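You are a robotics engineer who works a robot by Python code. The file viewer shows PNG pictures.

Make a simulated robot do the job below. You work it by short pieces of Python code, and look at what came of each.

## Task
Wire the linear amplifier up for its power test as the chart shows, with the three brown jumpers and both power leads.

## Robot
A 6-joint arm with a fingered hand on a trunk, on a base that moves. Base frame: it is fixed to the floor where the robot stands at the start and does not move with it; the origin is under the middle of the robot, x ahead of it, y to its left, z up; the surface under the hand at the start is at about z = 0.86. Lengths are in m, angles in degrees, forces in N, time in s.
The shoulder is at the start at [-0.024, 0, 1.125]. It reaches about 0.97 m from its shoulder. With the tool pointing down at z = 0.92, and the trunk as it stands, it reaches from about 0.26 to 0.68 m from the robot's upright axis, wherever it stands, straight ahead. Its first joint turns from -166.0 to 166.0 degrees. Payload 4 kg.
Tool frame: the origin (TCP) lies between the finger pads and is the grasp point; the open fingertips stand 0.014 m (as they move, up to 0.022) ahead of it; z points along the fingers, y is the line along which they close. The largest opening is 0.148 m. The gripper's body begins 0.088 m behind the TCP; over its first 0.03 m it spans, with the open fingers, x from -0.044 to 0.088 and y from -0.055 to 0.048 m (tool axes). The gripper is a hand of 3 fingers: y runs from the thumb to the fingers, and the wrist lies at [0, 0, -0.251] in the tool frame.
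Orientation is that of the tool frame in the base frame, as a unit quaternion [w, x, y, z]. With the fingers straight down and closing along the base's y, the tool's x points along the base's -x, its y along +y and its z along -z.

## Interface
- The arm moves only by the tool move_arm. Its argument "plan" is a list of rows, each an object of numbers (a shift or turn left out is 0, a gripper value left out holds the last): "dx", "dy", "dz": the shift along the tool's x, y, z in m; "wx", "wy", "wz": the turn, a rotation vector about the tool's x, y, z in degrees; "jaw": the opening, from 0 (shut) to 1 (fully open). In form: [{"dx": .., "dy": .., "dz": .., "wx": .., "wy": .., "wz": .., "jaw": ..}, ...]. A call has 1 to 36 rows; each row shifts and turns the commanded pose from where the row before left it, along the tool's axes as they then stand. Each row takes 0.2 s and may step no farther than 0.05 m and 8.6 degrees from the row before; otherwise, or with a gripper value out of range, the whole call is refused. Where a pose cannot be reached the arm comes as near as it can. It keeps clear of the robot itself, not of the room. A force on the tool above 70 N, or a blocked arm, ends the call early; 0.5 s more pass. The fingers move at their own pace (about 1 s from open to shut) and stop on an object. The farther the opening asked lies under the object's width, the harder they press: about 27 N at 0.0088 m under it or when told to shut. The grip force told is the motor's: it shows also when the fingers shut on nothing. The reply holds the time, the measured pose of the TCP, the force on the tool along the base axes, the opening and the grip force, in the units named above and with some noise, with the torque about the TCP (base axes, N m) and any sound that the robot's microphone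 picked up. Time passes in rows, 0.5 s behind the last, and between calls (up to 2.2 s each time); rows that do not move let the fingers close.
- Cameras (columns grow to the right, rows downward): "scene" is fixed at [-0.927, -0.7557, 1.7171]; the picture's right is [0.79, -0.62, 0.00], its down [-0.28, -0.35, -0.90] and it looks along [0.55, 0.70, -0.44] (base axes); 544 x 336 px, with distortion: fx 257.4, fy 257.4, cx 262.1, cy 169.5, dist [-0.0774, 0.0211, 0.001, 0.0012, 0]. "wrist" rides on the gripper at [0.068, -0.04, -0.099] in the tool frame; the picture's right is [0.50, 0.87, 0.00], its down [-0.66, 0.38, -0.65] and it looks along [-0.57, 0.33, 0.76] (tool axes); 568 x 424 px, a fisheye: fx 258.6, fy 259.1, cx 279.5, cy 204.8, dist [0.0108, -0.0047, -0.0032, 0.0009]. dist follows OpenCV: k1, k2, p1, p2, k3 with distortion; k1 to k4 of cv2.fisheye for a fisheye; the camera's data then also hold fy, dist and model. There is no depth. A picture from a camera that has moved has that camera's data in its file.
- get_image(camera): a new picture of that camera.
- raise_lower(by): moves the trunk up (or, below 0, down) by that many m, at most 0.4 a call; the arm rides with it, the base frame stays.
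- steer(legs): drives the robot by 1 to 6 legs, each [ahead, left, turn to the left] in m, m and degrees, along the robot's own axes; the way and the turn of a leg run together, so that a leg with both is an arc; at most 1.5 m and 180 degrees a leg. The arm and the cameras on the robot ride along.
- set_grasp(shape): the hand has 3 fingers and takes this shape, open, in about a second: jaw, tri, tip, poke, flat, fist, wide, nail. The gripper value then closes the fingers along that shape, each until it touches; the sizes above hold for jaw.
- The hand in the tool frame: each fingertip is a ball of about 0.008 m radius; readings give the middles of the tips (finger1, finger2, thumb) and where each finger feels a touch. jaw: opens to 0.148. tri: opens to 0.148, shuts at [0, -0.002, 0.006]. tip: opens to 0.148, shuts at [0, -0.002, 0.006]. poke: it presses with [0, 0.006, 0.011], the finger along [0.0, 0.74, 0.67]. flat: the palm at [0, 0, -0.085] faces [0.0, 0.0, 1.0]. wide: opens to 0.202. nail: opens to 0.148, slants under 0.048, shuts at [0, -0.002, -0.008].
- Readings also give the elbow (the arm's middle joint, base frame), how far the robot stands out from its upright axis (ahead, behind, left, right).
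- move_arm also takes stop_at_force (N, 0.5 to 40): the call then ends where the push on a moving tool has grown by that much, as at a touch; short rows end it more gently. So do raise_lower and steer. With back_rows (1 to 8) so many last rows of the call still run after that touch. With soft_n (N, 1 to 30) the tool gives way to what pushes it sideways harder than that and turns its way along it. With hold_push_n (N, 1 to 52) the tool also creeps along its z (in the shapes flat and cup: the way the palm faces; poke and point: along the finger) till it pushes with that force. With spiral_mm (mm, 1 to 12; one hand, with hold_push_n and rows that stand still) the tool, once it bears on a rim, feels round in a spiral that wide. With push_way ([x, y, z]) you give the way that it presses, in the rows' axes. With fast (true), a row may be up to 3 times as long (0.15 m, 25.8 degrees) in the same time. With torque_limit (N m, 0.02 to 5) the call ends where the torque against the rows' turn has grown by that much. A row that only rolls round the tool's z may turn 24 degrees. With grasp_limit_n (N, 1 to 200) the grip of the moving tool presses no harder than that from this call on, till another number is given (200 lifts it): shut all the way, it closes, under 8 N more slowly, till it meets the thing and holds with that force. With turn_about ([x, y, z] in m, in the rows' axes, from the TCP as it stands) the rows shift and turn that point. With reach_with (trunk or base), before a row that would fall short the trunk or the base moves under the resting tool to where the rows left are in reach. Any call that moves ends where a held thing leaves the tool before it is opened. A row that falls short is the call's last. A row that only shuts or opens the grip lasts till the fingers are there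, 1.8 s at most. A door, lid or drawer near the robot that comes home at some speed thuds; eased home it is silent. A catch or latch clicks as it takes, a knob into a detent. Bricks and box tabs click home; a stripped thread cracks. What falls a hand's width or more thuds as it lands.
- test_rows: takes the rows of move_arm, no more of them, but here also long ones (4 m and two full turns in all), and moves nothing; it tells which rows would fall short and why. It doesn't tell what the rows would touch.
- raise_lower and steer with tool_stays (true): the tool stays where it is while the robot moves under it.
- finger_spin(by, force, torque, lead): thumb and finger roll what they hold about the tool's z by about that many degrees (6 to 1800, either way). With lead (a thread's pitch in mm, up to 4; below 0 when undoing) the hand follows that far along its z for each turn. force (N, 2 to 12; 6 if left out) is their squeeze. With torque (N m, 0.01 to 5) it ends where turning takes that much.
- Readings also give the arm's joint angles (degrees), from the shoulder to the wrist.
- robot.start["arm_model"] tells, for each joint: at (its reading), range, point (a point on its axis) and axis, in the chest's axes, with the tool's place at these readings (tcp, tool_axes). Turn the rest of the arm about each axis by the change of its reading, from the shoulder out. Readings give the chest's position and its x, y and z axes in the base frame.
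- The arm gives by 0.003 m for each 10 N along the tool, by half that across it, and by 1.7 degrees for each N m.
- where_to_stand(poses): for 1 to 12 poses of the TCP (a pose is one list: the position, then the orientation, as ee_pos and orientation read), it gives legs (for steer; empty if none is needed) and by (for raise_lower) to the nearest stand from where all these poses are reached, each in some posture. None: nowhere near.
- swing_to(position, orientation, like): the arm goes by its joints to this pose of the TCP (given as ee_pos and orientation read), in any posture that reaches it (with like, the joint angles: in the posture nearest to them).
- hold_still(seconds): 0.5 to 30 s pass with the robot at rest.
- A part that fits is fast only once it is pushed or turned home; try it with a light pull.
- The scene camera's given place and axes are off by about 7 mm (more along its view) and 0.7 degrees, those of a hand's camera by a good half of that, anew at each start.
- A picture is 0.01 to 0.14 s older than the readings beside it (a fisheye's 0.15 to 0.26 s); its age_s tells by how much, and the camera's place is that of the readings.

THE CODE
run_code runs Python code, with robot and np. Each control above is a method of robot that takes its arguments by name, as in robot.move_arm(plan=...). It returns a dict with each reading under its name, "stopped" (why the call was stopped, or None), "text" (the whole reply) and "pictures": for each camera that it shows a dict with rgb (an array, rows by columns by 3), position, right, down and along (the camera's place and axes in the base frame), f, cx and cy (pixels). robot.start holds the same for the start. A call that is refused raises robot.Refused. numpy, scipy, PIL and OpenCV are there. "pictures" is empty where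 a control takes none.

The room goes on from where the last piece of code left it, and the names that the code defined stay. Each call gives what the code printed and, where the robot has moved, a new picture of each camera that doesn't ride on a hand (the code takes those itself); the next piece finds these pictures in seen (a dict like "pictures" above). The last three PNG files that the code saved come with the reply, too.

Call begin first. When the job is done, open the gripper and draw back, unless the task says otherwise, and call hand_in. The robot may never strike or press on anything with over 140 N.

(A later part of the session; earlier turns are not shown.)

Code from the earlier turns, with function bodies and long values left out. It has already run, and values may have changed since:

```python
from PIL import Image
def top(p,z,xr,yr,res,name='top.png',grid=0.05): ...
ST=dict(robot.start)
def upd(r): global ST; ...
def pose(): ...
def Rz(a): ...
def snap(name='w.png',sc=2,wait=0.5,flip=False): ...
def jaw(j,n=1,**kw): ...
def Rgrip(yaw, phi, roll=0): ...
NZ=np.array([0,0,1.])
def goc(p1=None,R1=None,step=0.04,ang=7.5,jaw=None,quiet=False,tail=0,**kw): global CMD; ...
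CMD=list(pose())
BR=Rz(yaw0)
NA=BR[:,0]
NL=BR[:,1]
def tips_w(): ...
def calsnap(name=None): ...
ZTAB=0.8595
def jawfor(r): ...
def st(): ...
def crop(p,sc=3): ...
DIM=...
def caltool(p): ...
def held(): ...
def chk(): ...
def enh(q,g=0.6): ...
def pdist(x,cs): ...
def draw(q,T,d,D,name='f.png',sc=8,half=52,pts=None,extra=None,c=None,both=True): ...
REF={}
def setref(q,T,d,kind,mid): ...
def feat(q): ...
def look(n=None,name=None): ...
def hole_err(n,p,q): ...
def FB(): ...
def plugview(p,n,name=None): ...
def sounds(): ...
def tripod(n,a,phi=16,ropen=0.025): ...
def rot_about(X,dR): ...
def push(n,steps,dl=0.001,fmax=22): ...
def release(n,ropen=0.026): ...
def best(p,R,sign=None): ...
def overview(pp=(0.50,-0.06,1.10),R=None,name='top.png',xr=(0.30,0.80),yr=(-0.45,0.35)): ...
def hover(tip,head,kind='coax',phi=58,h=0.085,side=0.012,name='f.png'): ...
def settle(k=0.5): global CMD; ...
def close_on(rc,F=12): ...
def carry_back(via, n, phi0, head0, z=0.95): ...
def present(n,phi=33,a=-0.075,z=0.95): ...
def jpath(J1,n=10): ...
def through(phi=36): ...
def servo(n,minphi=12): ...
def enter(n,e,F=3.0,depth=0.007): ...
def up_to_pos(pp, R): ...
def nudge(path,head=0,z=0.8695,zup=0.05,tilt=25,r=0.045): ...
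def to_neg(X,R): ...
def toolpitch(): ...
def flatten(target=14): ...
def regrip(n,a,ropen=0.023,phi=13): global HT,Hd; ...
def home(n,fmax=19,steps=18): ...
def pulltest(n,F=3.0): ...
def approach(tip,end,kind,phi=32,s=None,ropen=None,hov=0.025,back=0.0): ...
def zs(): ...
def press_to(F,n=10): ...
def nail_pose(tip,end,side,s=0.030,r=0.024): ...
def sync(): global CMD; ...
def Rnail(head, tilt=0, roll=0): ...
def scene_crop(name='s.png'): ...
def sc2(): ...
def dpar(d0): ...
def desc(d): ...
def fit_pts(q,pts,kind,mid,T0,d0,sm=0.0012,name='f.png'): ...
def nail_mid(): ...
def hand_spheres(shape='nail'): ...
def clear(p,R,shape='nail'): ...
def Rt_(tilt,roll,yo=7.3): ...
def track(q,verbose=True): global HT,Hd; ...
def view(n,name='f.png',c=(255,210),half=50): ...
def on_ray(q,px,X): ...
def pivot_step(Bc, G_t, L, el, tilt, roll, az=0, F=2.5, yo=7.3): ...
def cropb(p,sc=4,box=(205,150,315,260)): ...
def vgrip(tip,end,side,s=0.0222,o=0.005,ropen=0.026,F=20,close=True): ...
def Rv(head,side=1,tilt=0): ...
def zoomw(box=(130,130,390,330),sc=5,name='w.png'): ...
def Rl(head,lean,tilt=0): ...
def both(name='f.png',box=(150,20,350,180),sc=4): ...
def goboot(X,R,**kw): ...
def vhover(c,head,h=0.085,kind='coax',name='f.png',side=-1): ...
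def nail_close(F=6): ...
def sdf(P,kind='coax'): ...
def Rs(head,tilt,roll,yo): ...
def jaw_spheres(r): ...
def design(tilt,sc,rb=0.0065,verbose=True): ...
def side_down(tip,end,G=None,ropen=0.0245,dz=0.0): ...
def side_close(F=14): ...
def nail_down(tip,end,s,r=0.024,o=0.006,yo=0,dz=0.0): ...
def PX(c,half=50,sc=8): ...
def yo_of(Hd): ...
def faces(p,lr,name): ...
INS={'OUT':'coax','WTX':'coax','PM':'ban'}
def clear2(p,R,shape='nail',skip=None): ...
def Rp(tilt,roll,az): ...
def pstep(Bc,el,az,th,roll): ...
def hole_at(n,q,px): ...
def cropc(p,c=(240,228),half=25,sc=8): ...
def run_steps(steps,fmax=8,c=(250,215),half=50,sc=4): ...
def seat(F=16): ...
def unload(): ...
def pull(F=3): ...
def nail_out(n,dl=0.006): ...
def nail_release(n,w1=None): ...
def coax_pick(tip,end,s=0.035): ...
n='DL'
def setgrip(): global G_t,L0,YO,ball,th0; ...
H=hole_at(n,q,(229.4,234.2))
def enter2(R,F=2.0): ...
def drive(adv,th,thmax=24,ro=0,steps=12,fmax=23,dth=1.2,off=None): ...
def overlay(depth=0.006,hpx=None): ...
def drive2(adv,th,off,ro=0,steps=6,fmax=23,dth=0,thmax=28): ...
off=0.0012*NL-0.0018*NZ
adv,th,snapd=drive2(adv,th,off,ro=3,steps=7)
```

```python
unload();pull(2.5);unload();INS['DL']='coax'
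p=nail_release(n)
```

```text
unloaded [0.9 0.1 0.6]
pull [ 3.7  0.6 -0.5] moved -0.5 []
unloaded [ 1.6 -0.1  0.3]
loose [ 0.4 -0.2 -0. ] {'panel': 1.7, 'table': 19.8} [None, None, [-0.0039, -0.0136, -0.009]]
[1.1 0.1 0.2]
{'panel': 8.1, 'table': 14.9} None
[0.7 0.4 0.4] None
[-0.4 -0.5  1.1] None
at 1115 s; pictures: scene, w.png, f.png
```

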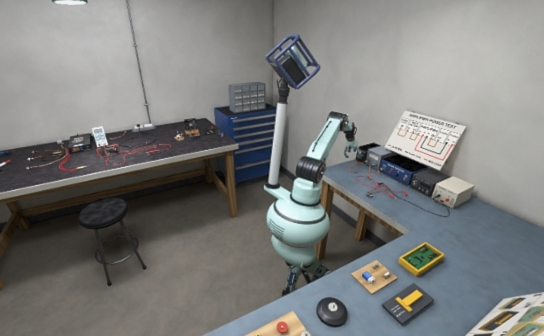

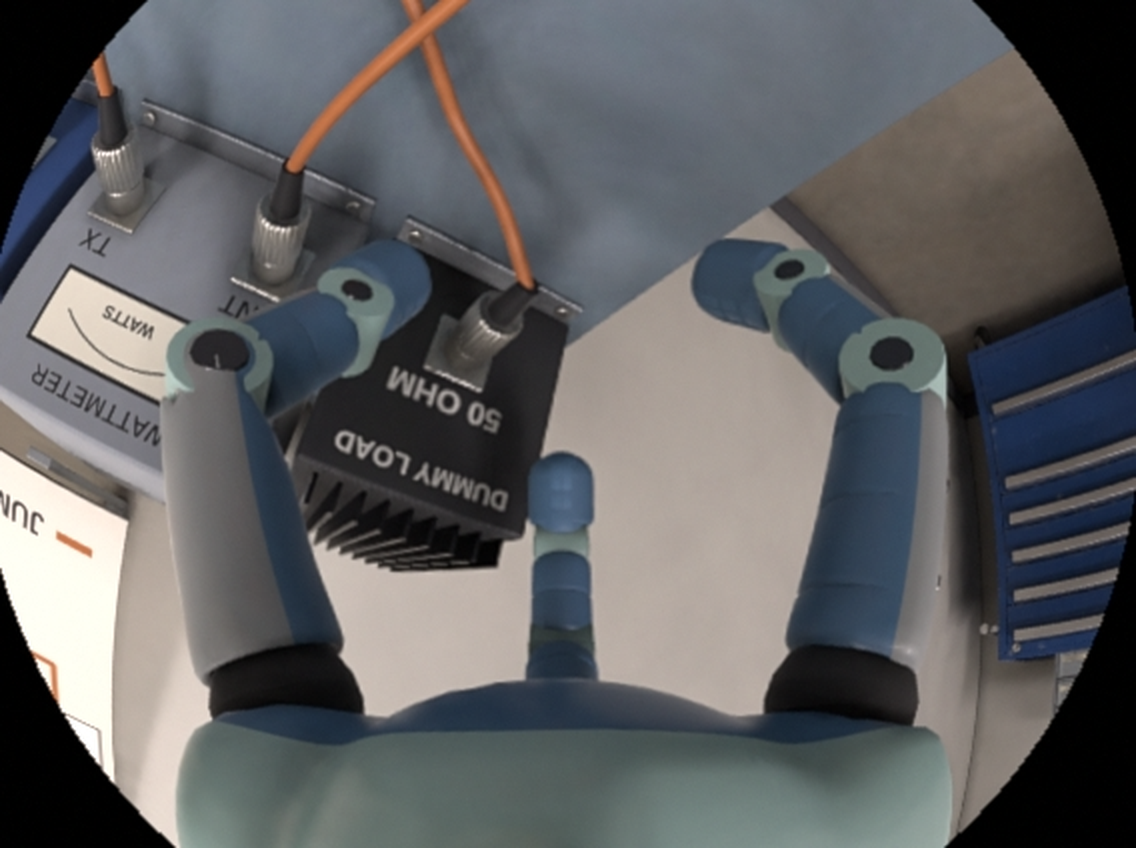

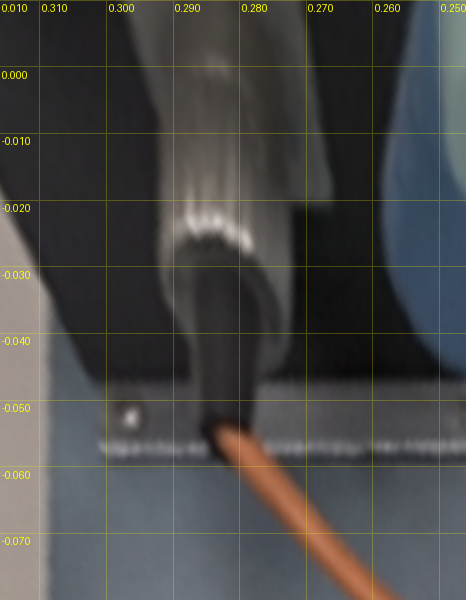

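```python
goc(CMD[0]-0.05*NA+[0,0,0.04],Rnail(-10),quiet=True)
goc([0.54,-0.17,1.03],Rgrip(-10,97,120),quiet=True,jaw=1.0)
p=calsnap('w.png');top(p,ZTAB+0.005,(0.34,0.72),(-0.42,0.08),0.0004,'top.png',0.05)
goc([0.575,-0.13,0.95],Rgrip(-10,92,120),quiet=True)
p1=calsnap(None);top(p1,ZTAB+0.008,(0.50,0.64),(-0.21,-0.03),0.00016,'f.png',0.01);
```

```text
at 1121 s; pictures: scene, w.png, top.png, f.png
```

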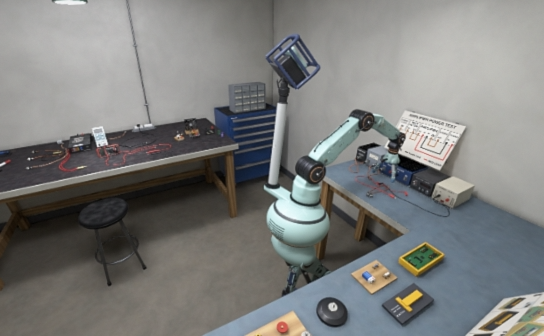

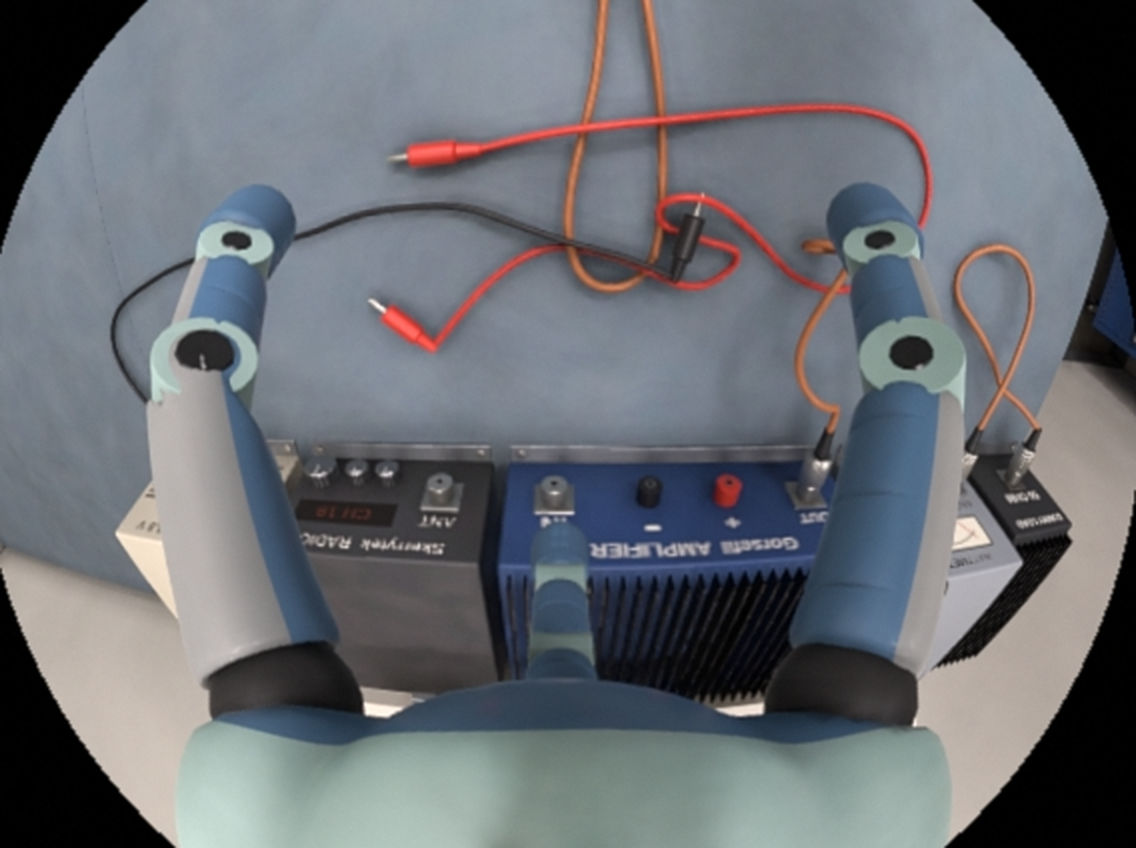

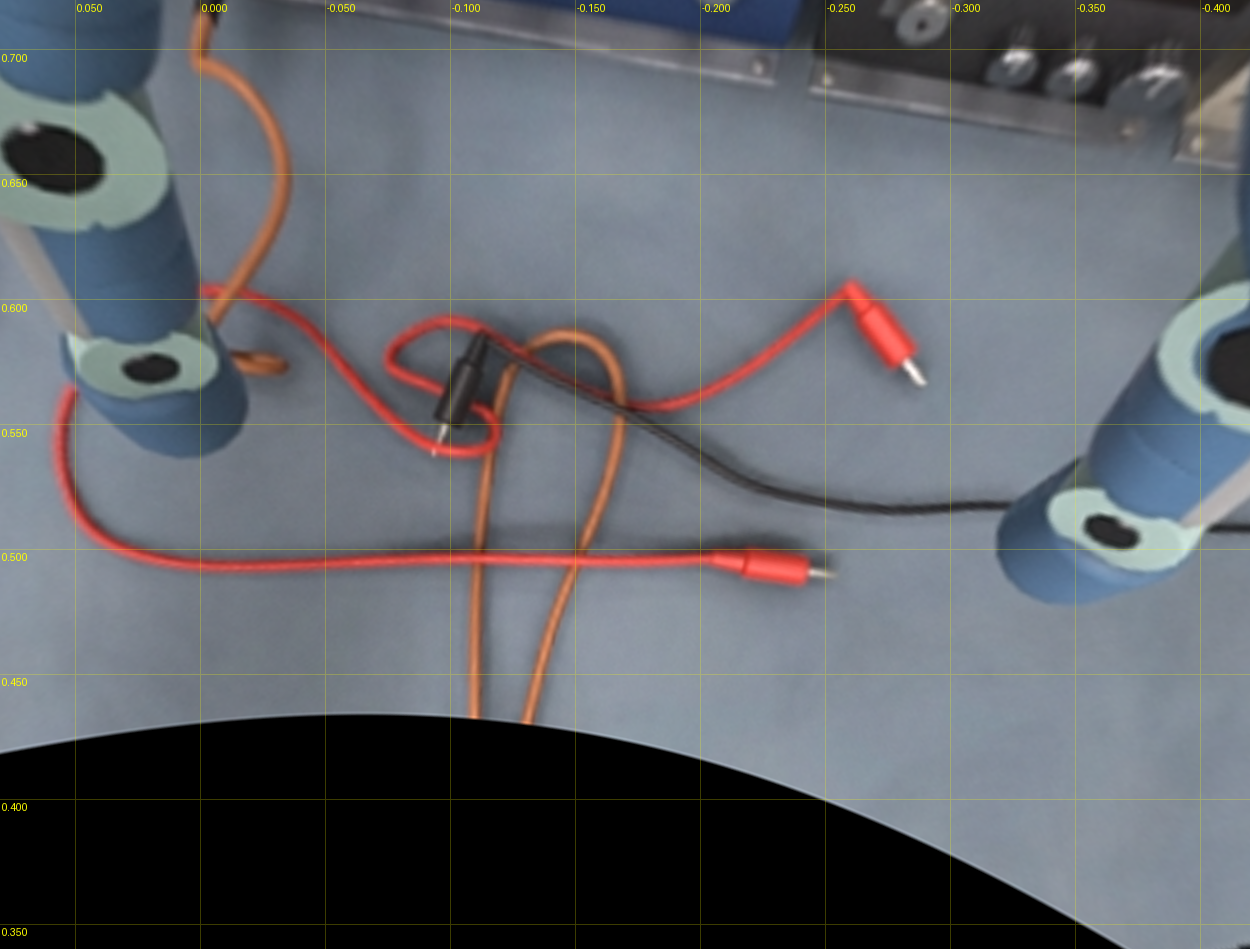

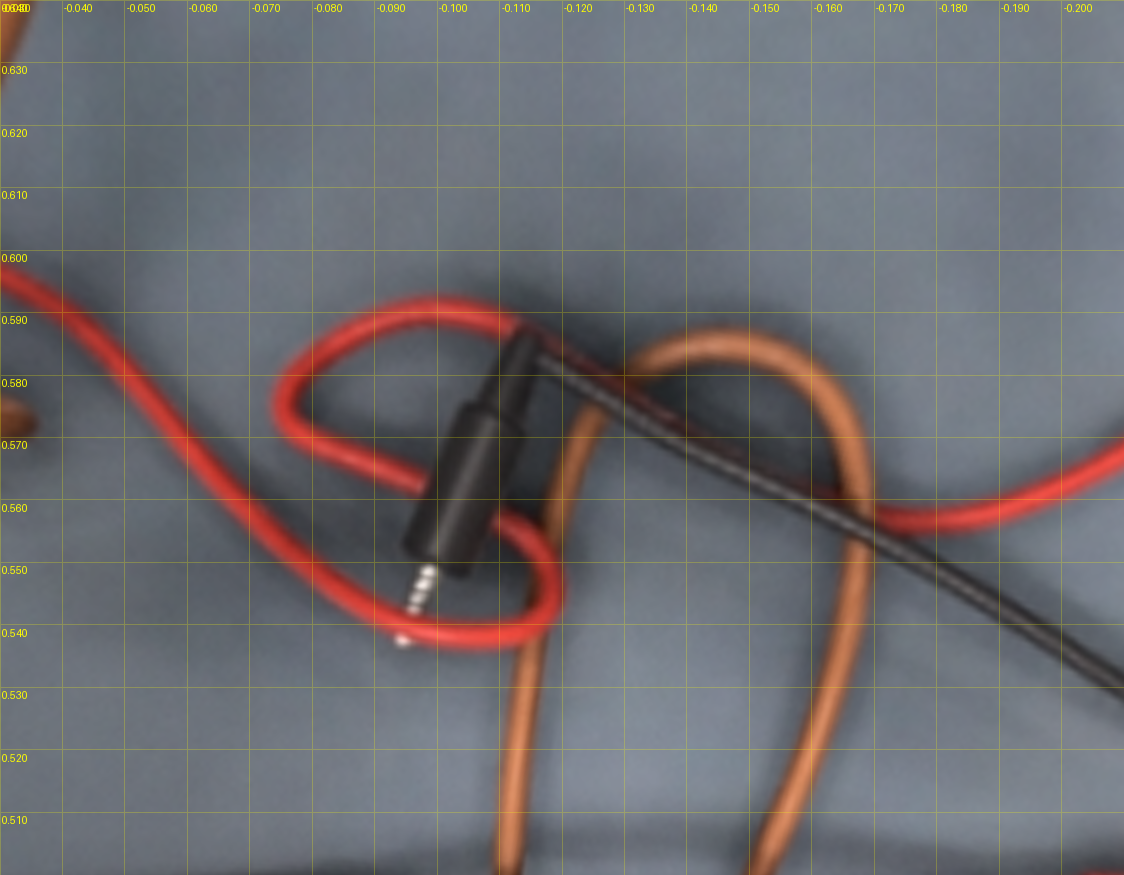

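```python
upd(robot.set_grasp(shape='jaw'))
goc([0.565,-0.105,0.945],Rv(158),quiet=True,jaw=0.8)
pA=calsnap(None)
goc([0.56,-0.115,0.945],Rv(80),quiet=True)
pB=calsnap(None)
ims=[np.array(top(k,ZTAB+0.008,(0.52,0.61),(-0.145,-0.055),0.00016,None,0.01)) for k in (p1,pA,pB)]
Image.fromarray(np.hstack(ims)).save('f.png');print([k['position'].round(3) for k in (p1,pA,pB)],ST['joint angles'])
```

```text
[array([ 0.504, -0.119,  1.056]), array([ 0.489, -0.118,  1.048]), array([ 0.534, -0.045,  1.047])] [11.6, 37.5, 0.0, 80.2, 1.9, 54.6, -2.9]
at 1127 s; pictures: scene, f.png
```

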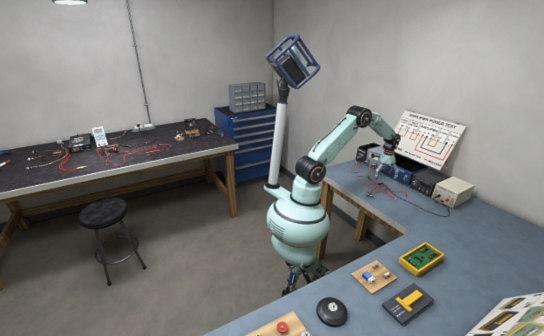

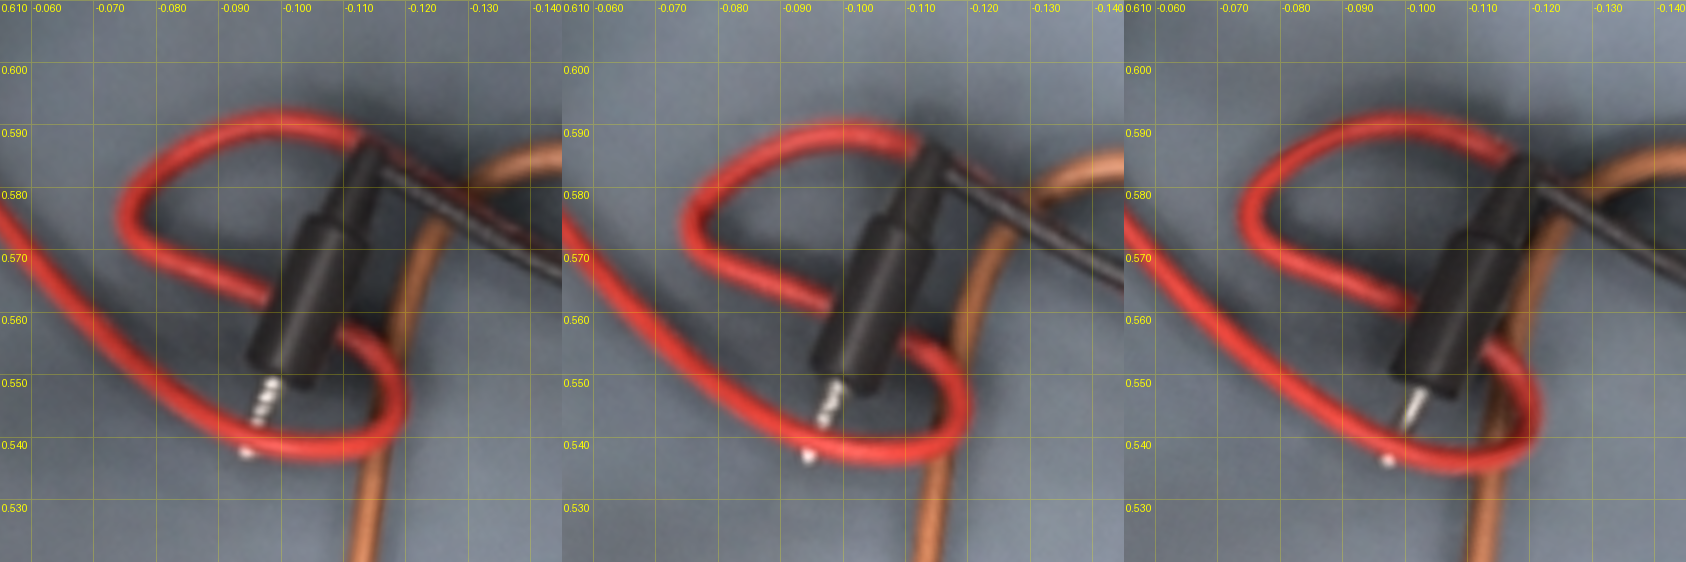

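```python
tip=np.array([0.5355,-0.095]);end=np.array([0.5817,-0.1147]);head=np.degrees(np.arctan2(*(tip-end)[::-1]));d=Rz(head)[:,0]
R=Rv(head);X=np.r_[tip,ZTAB+0.0135+0.006]-0.030*d+R@np.array([0,0.004,0])
goc(X+[0,0,0.05],R,jaw=jawfor(0.019),quiet=True,tail=2);settle(0.7)
goc(X+[0,0,0.018],R,quiet=True,step=0.01);settle(0.5);a=crop(snap(None))
goc(X+[0,0,-0.0015],step=0.001,stop_at_force=2,quiet=True);print(tips_w());b=crop(snap(None));st()
Image.fromarray(np.hstack([a,b])).save('f.png')
```

```text
[[ 0.5529 -0.0878  0.8725]
 [ 0.581  -0.1025  0.873 ]
 [ 0.5557 -0.1222  0.8732]]
w 0.0214 gf 0.1 r,z [19.3 17.7 19.8] [6.1 5.6 5.4] F [-0.42, -0.26, 0.78] touch None pos [0.5634, -0.104, 0.8786]
at 1137 s; pictures: scene, f.png
```

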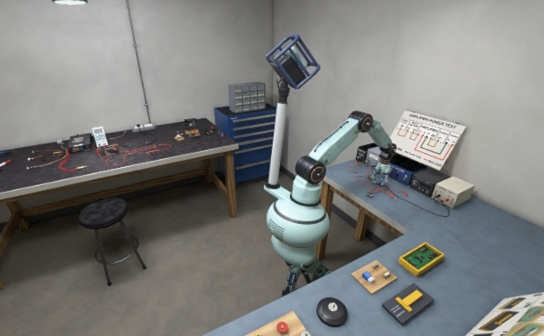

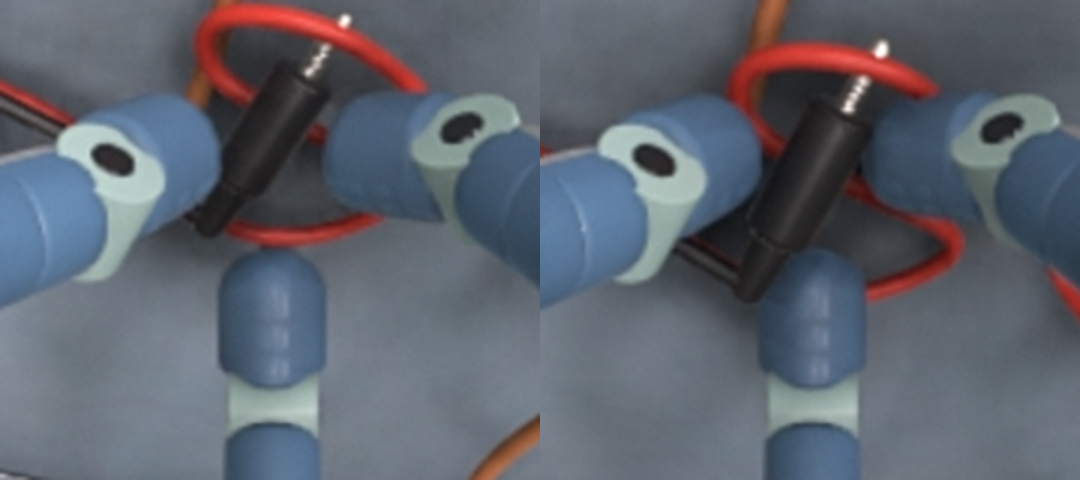

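```python
goc(CMD[0]+[0,0,-0.0015],step=0.001,stop_at_force=1.5,quiet=True)
jaw(0.0,4,grasp_limit_n=7);st();a=crop(snap(None))
goc(CMD[0]-0.012*d+[0,0,0.004],quiet=True,step=0.003,tail=1);b=crop(snap(None))
goc(CMD[0]-0.004*d+[0,0,0.018],quiet=True,step=0.004,tail=1);c=crop(snap(None));st()
Image.fromarray(np.hstack([a,b,c])).save('f.png')
```

```text
w 0.0088 gf 5.6 r,z [14.3  4.5 16.9] [5.1 6.8 6.6] F [-0.53, -1.5, 2.9] touch [None, [0.0005, -0.002, 0.003], None] pos [0.5629, -0.1037, 0.8787]  
w 0.0 gf 2.8 r,z [8.  2.7 6.6] [7.5 7.8 7. ] F [0.07, 0.34, -0.06] touch None pos [0.5779, -0.1105, 0.8981]
at 1144 s; pictures: scene, f.png
```

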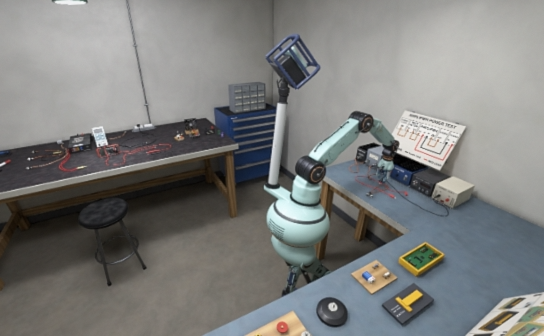

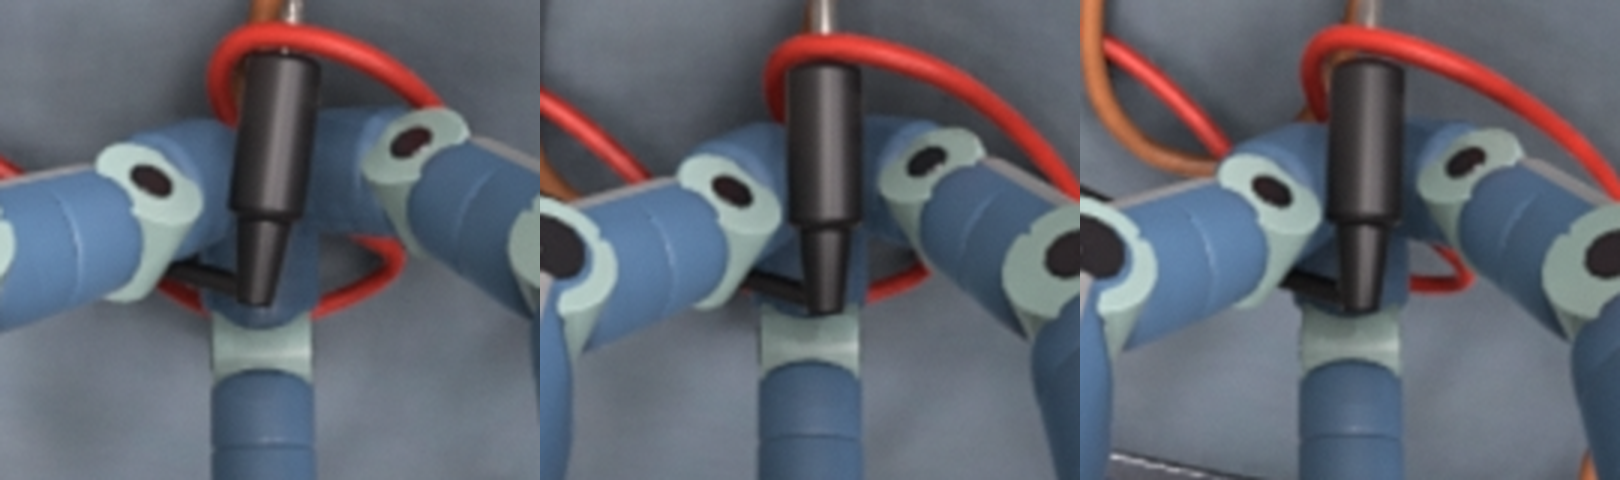

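```python
p=snap('w.png');scene_crop();
```

```text
at 1145 s; pictures: scene, w.png, s.png
```

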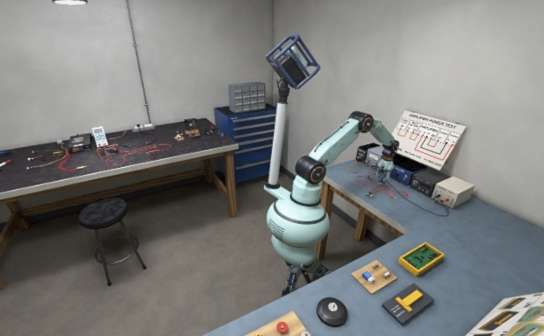

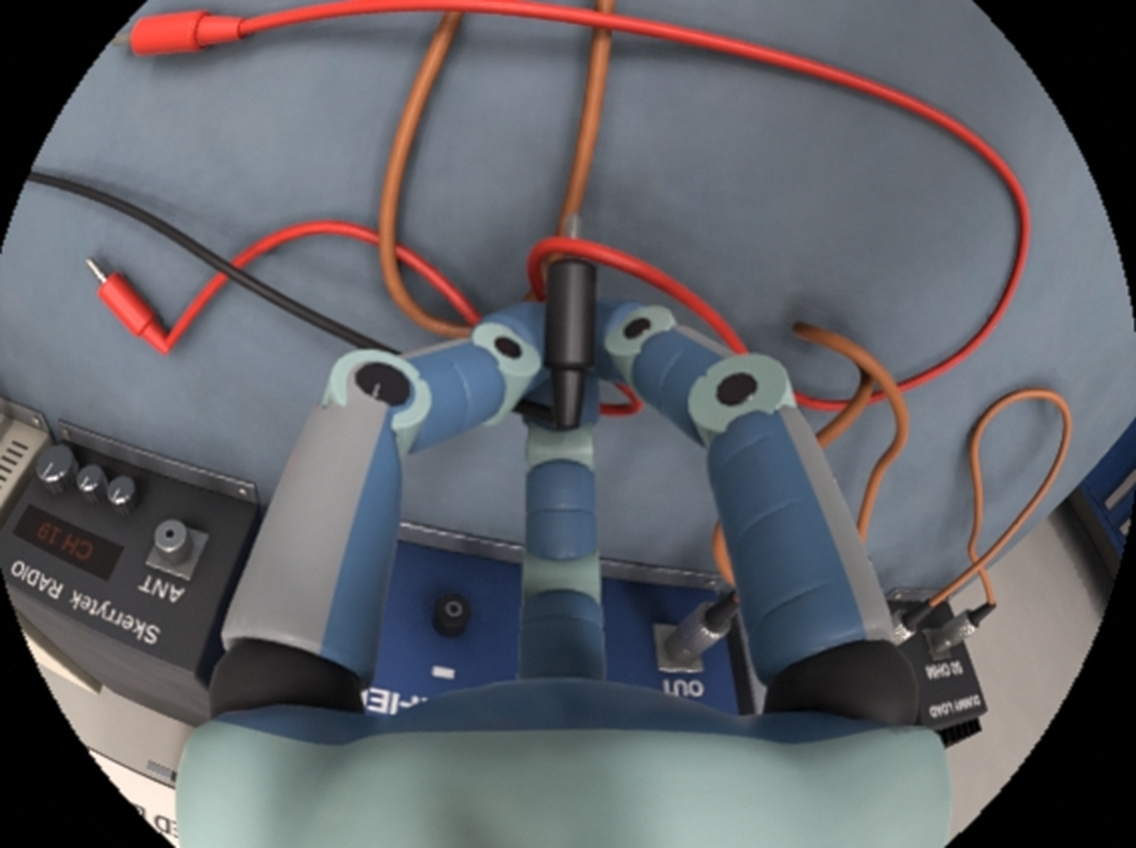

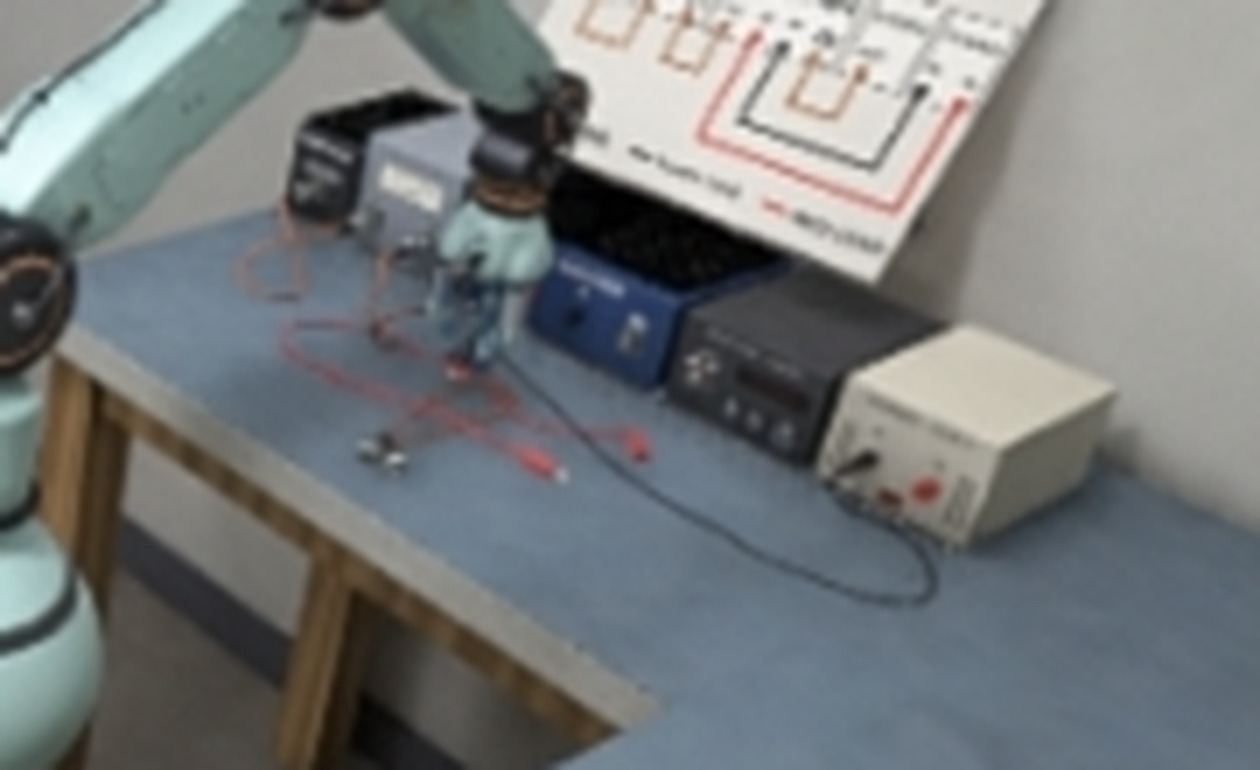

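```python
ims=[]
for P in ([0.595,-0.115,0.897],[0.615,-0.125,0.893],[0.63,-0.14,0.89]):
    goc(P,quiet=True,step=0.004,tail=1);ims.append(crop(snap(None)))
Image.fromarray(np.hstack(ims)).save('f.png');p=snap('w.png')
```

```text
at 1151 s; pictures: scene, f.png, w.png
```

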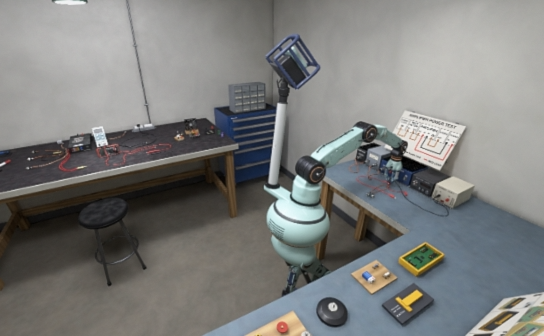

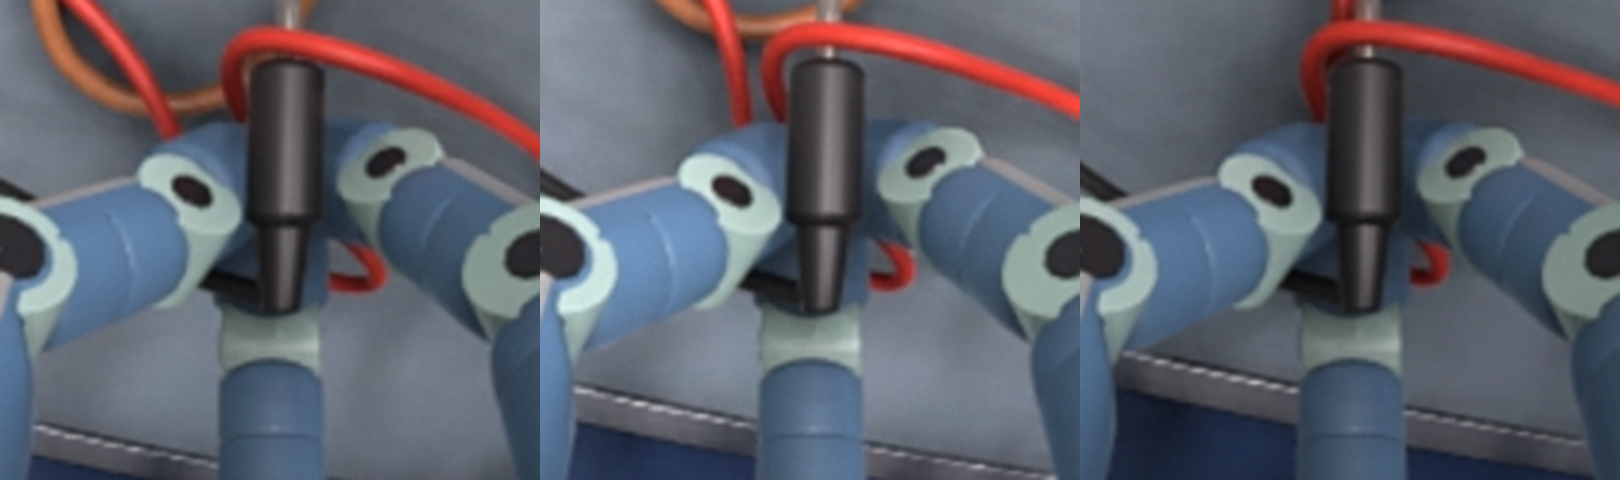

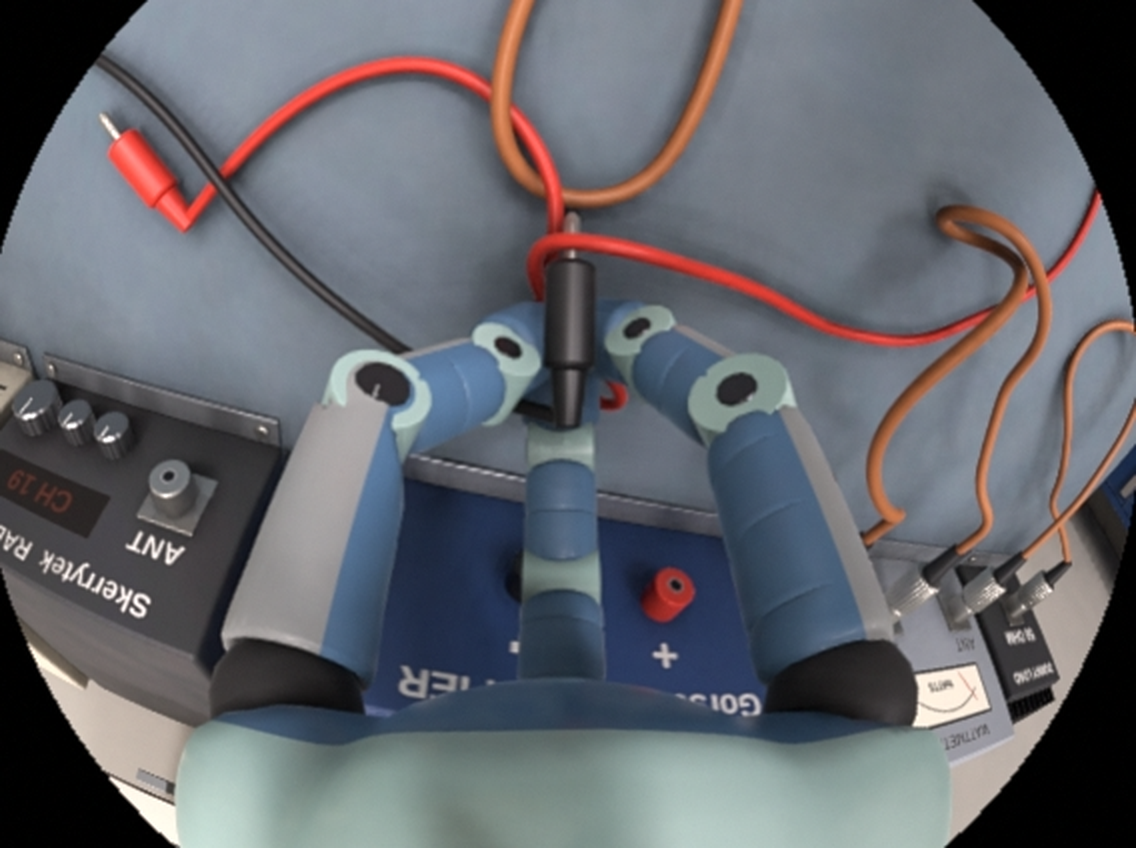

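```python
goc([0.565,-0.085,0.888],quiet=True,step=0.005)
ims=[]
jaw(jawfor(0.0125),3);ims.append(crop(snap(None)));st()
goc([0.585,-0.095,0.893],quiet=True,step=0.004,tail=1);ims.append(crop(snap(None)))
goc([0.605,-0.11,0.893],quiet=True,step=0.004,tail=1);ims.append(crop(snap(None)))
Image.fromarray(np.hstack(ims)).save('f.png');p=snap('w.png')
```

```text
w 0.0102 gf 0.1 r,z [11.2 12.1 12.4] [6.3 6.  6.3] F [-0.07, -0.15, -0.27] touch None pos [0.5644, -0.0859, 0.8894]
at 1162 s; pictures: scene, f.png, w.png
```

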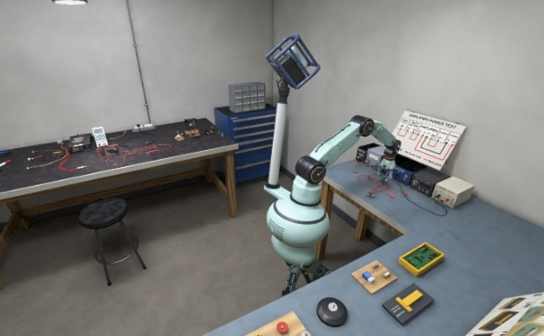

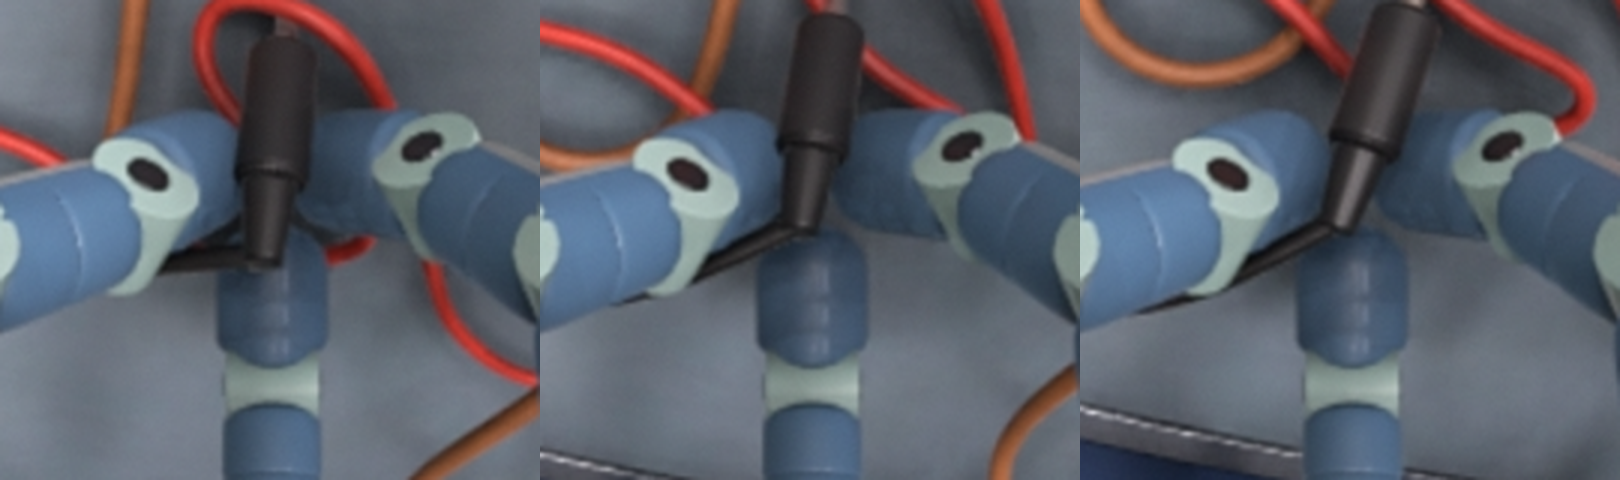

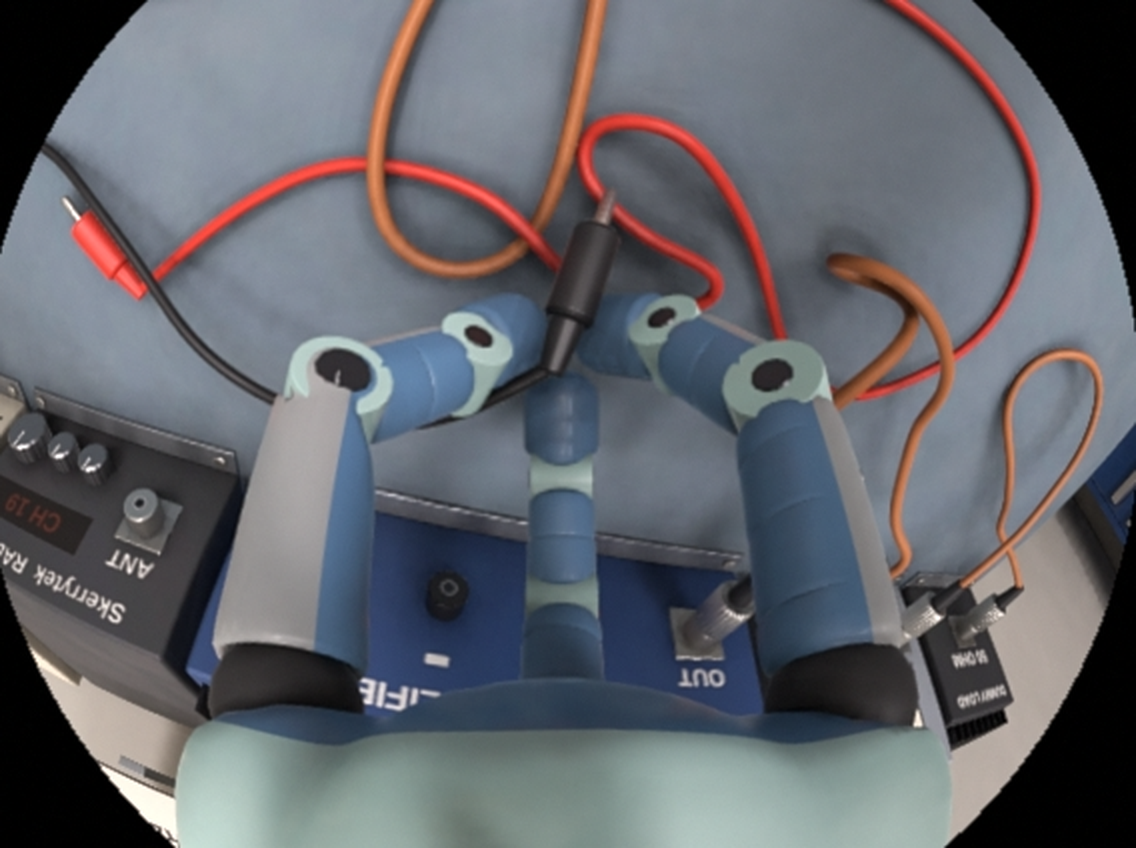

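```python
ims=[]
goc([0.625,-0.13,0.888],quiet=True,step=0.004)
jaw(0.0,4,grasp_limit_n=5);st();ims.append(crop(snap(None)))
goc([0.63,-0.15,0.888],Rv(115),quiet=True,step=0.004,ang=4,tail=1);ims.append(crop(snap(None)))
goc([0.63,-0.165,0.888],Rv(75),quiet=True,step=0.004,ang=4,tail=1);ims.append(crop(snap(None)));st()
Image.fromarray(np.hstack(ims)).save('f.png');p=snap('w.png')
```

```text
w 0.0 gf 4.9 r,z [6.9 8.9 5.4] [7.9 7.9 8.1] F [-0.03, 0.0, 0.05] touch None pos [0.6247, -0.129, 0.8889]  
w 0.0 gf 2.6 r,z [6.9 8.9 5.2] [7.9 7.9 6.6] F [0.31, 0.02, -0.15] touch None pos [0.6294, -0.1658, 0.8886]
at 1172 s; pictures: scene, f.png, w.png
```

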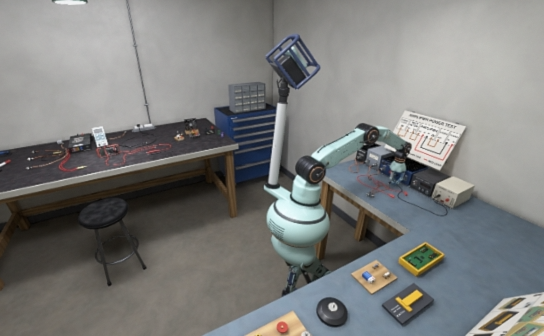

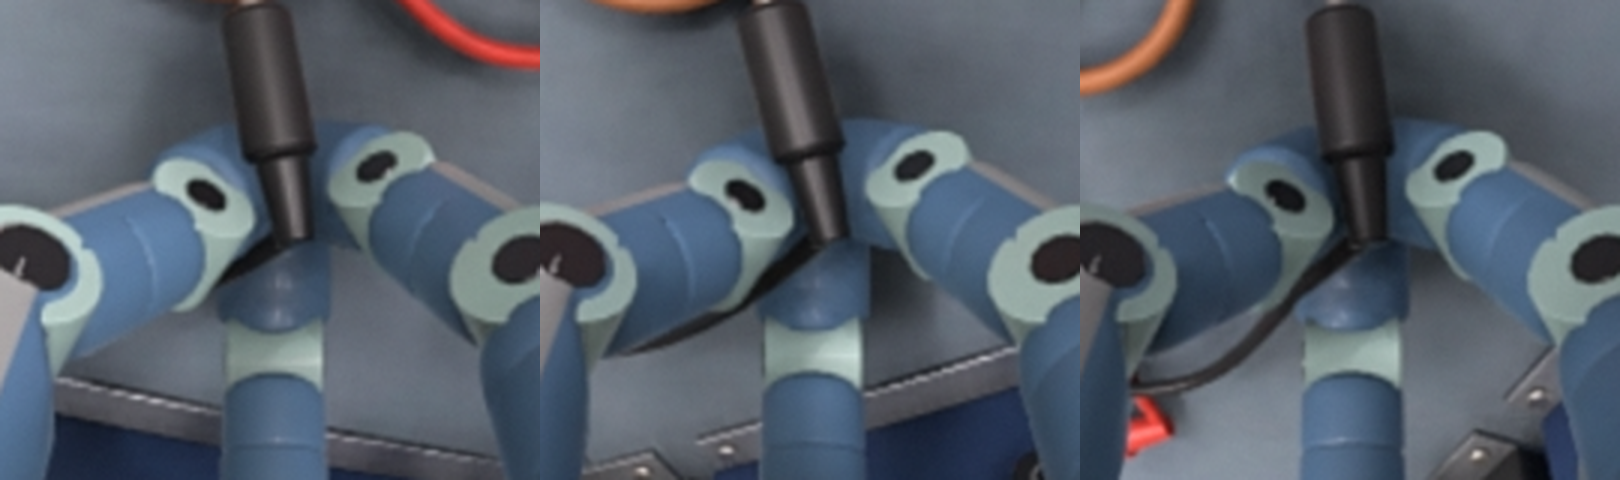

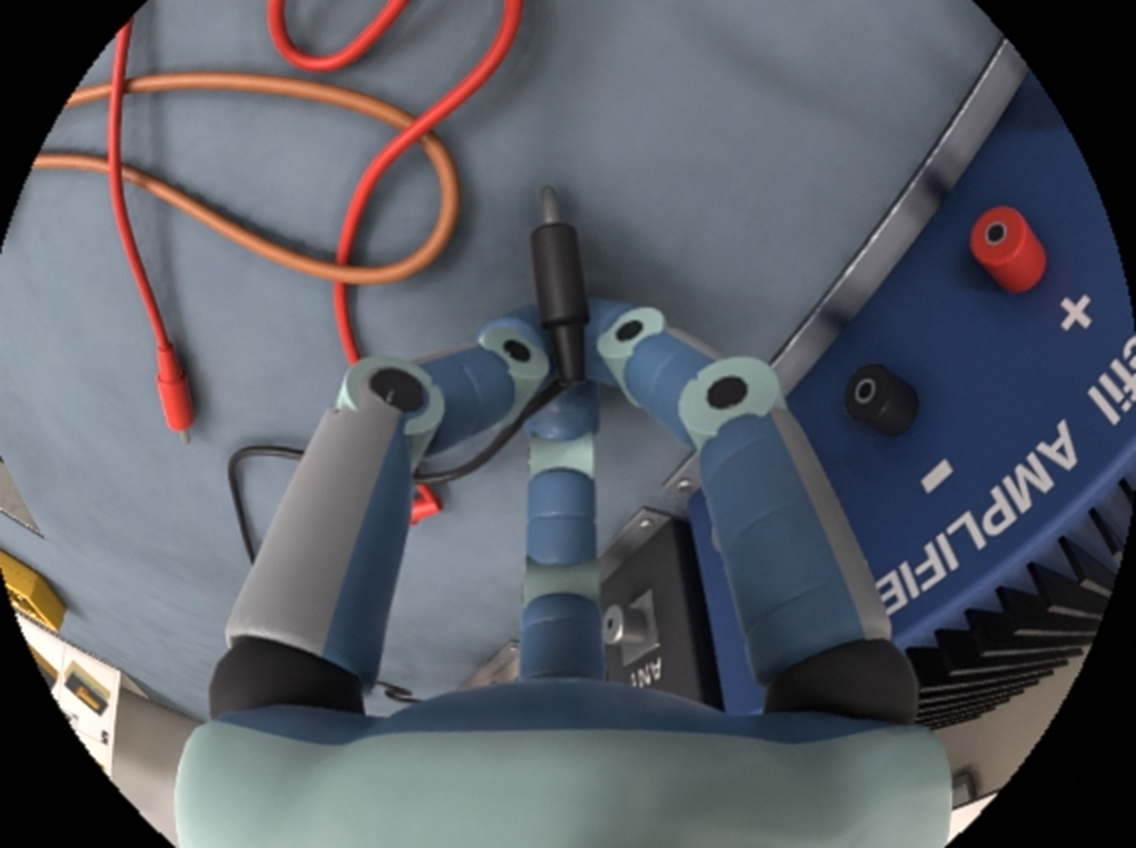

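```python
ims=[]
goc([0.62,-0.19,0.885],Rv(35),quiet=True,step=0.004,ang=4)
goc([0.617,-0.195,0.882],Rv(0),quiet=True,step=0.004,ang=4,tail=1);ims.append(crop(snap(None)))
goc(CMD[0]+[0,0,-0.009],quiet=True,step=0.001,stop_at_force=2);goc(CMD[0]+[0,0,0.001],quiet=True)
for r_ in (0.012,0.016,0.021): jaw(jawfor(r_),2)
ims.append(crop(snap(None)))
jaw(jawfor(0.028),2);goc(CMD[0]+[0,0,0.05],quiet=True,step=0.008);ims.append(crop(snap(None)))
Image.fromarray(np.hstack(ims)).save('f0.png')
goc([0.59,-0.19,0.97],Rv(90),quiet=True);upd(robot.set_grasp(shape='nail'));goc([0.59,-0.19,0.97],Rv(180),quiet=True)
p=vhover((0.62,-0.185),10,kind='ban');print(ST['joint angles'])
```

```text
t 1179.7 pos [0.6182, -0.1949, 0.8774] F [0.4, -0.6, 0.2] w 0.0 gf 3.7 J [17.1, 55.2, 0.0, 56.9, 2.7, 60.4, 71.7] stopped in row 8: the force on the tool changed by as much as was aske
   err mm [0. 0. 0.] deg [0. 0. 0.]
[16.4, 50.0, 0.0, 56.0, 2.3, 66.6, -117.0]
at 1196 s; pictures: scene, f0.png, w.png, f.png
```

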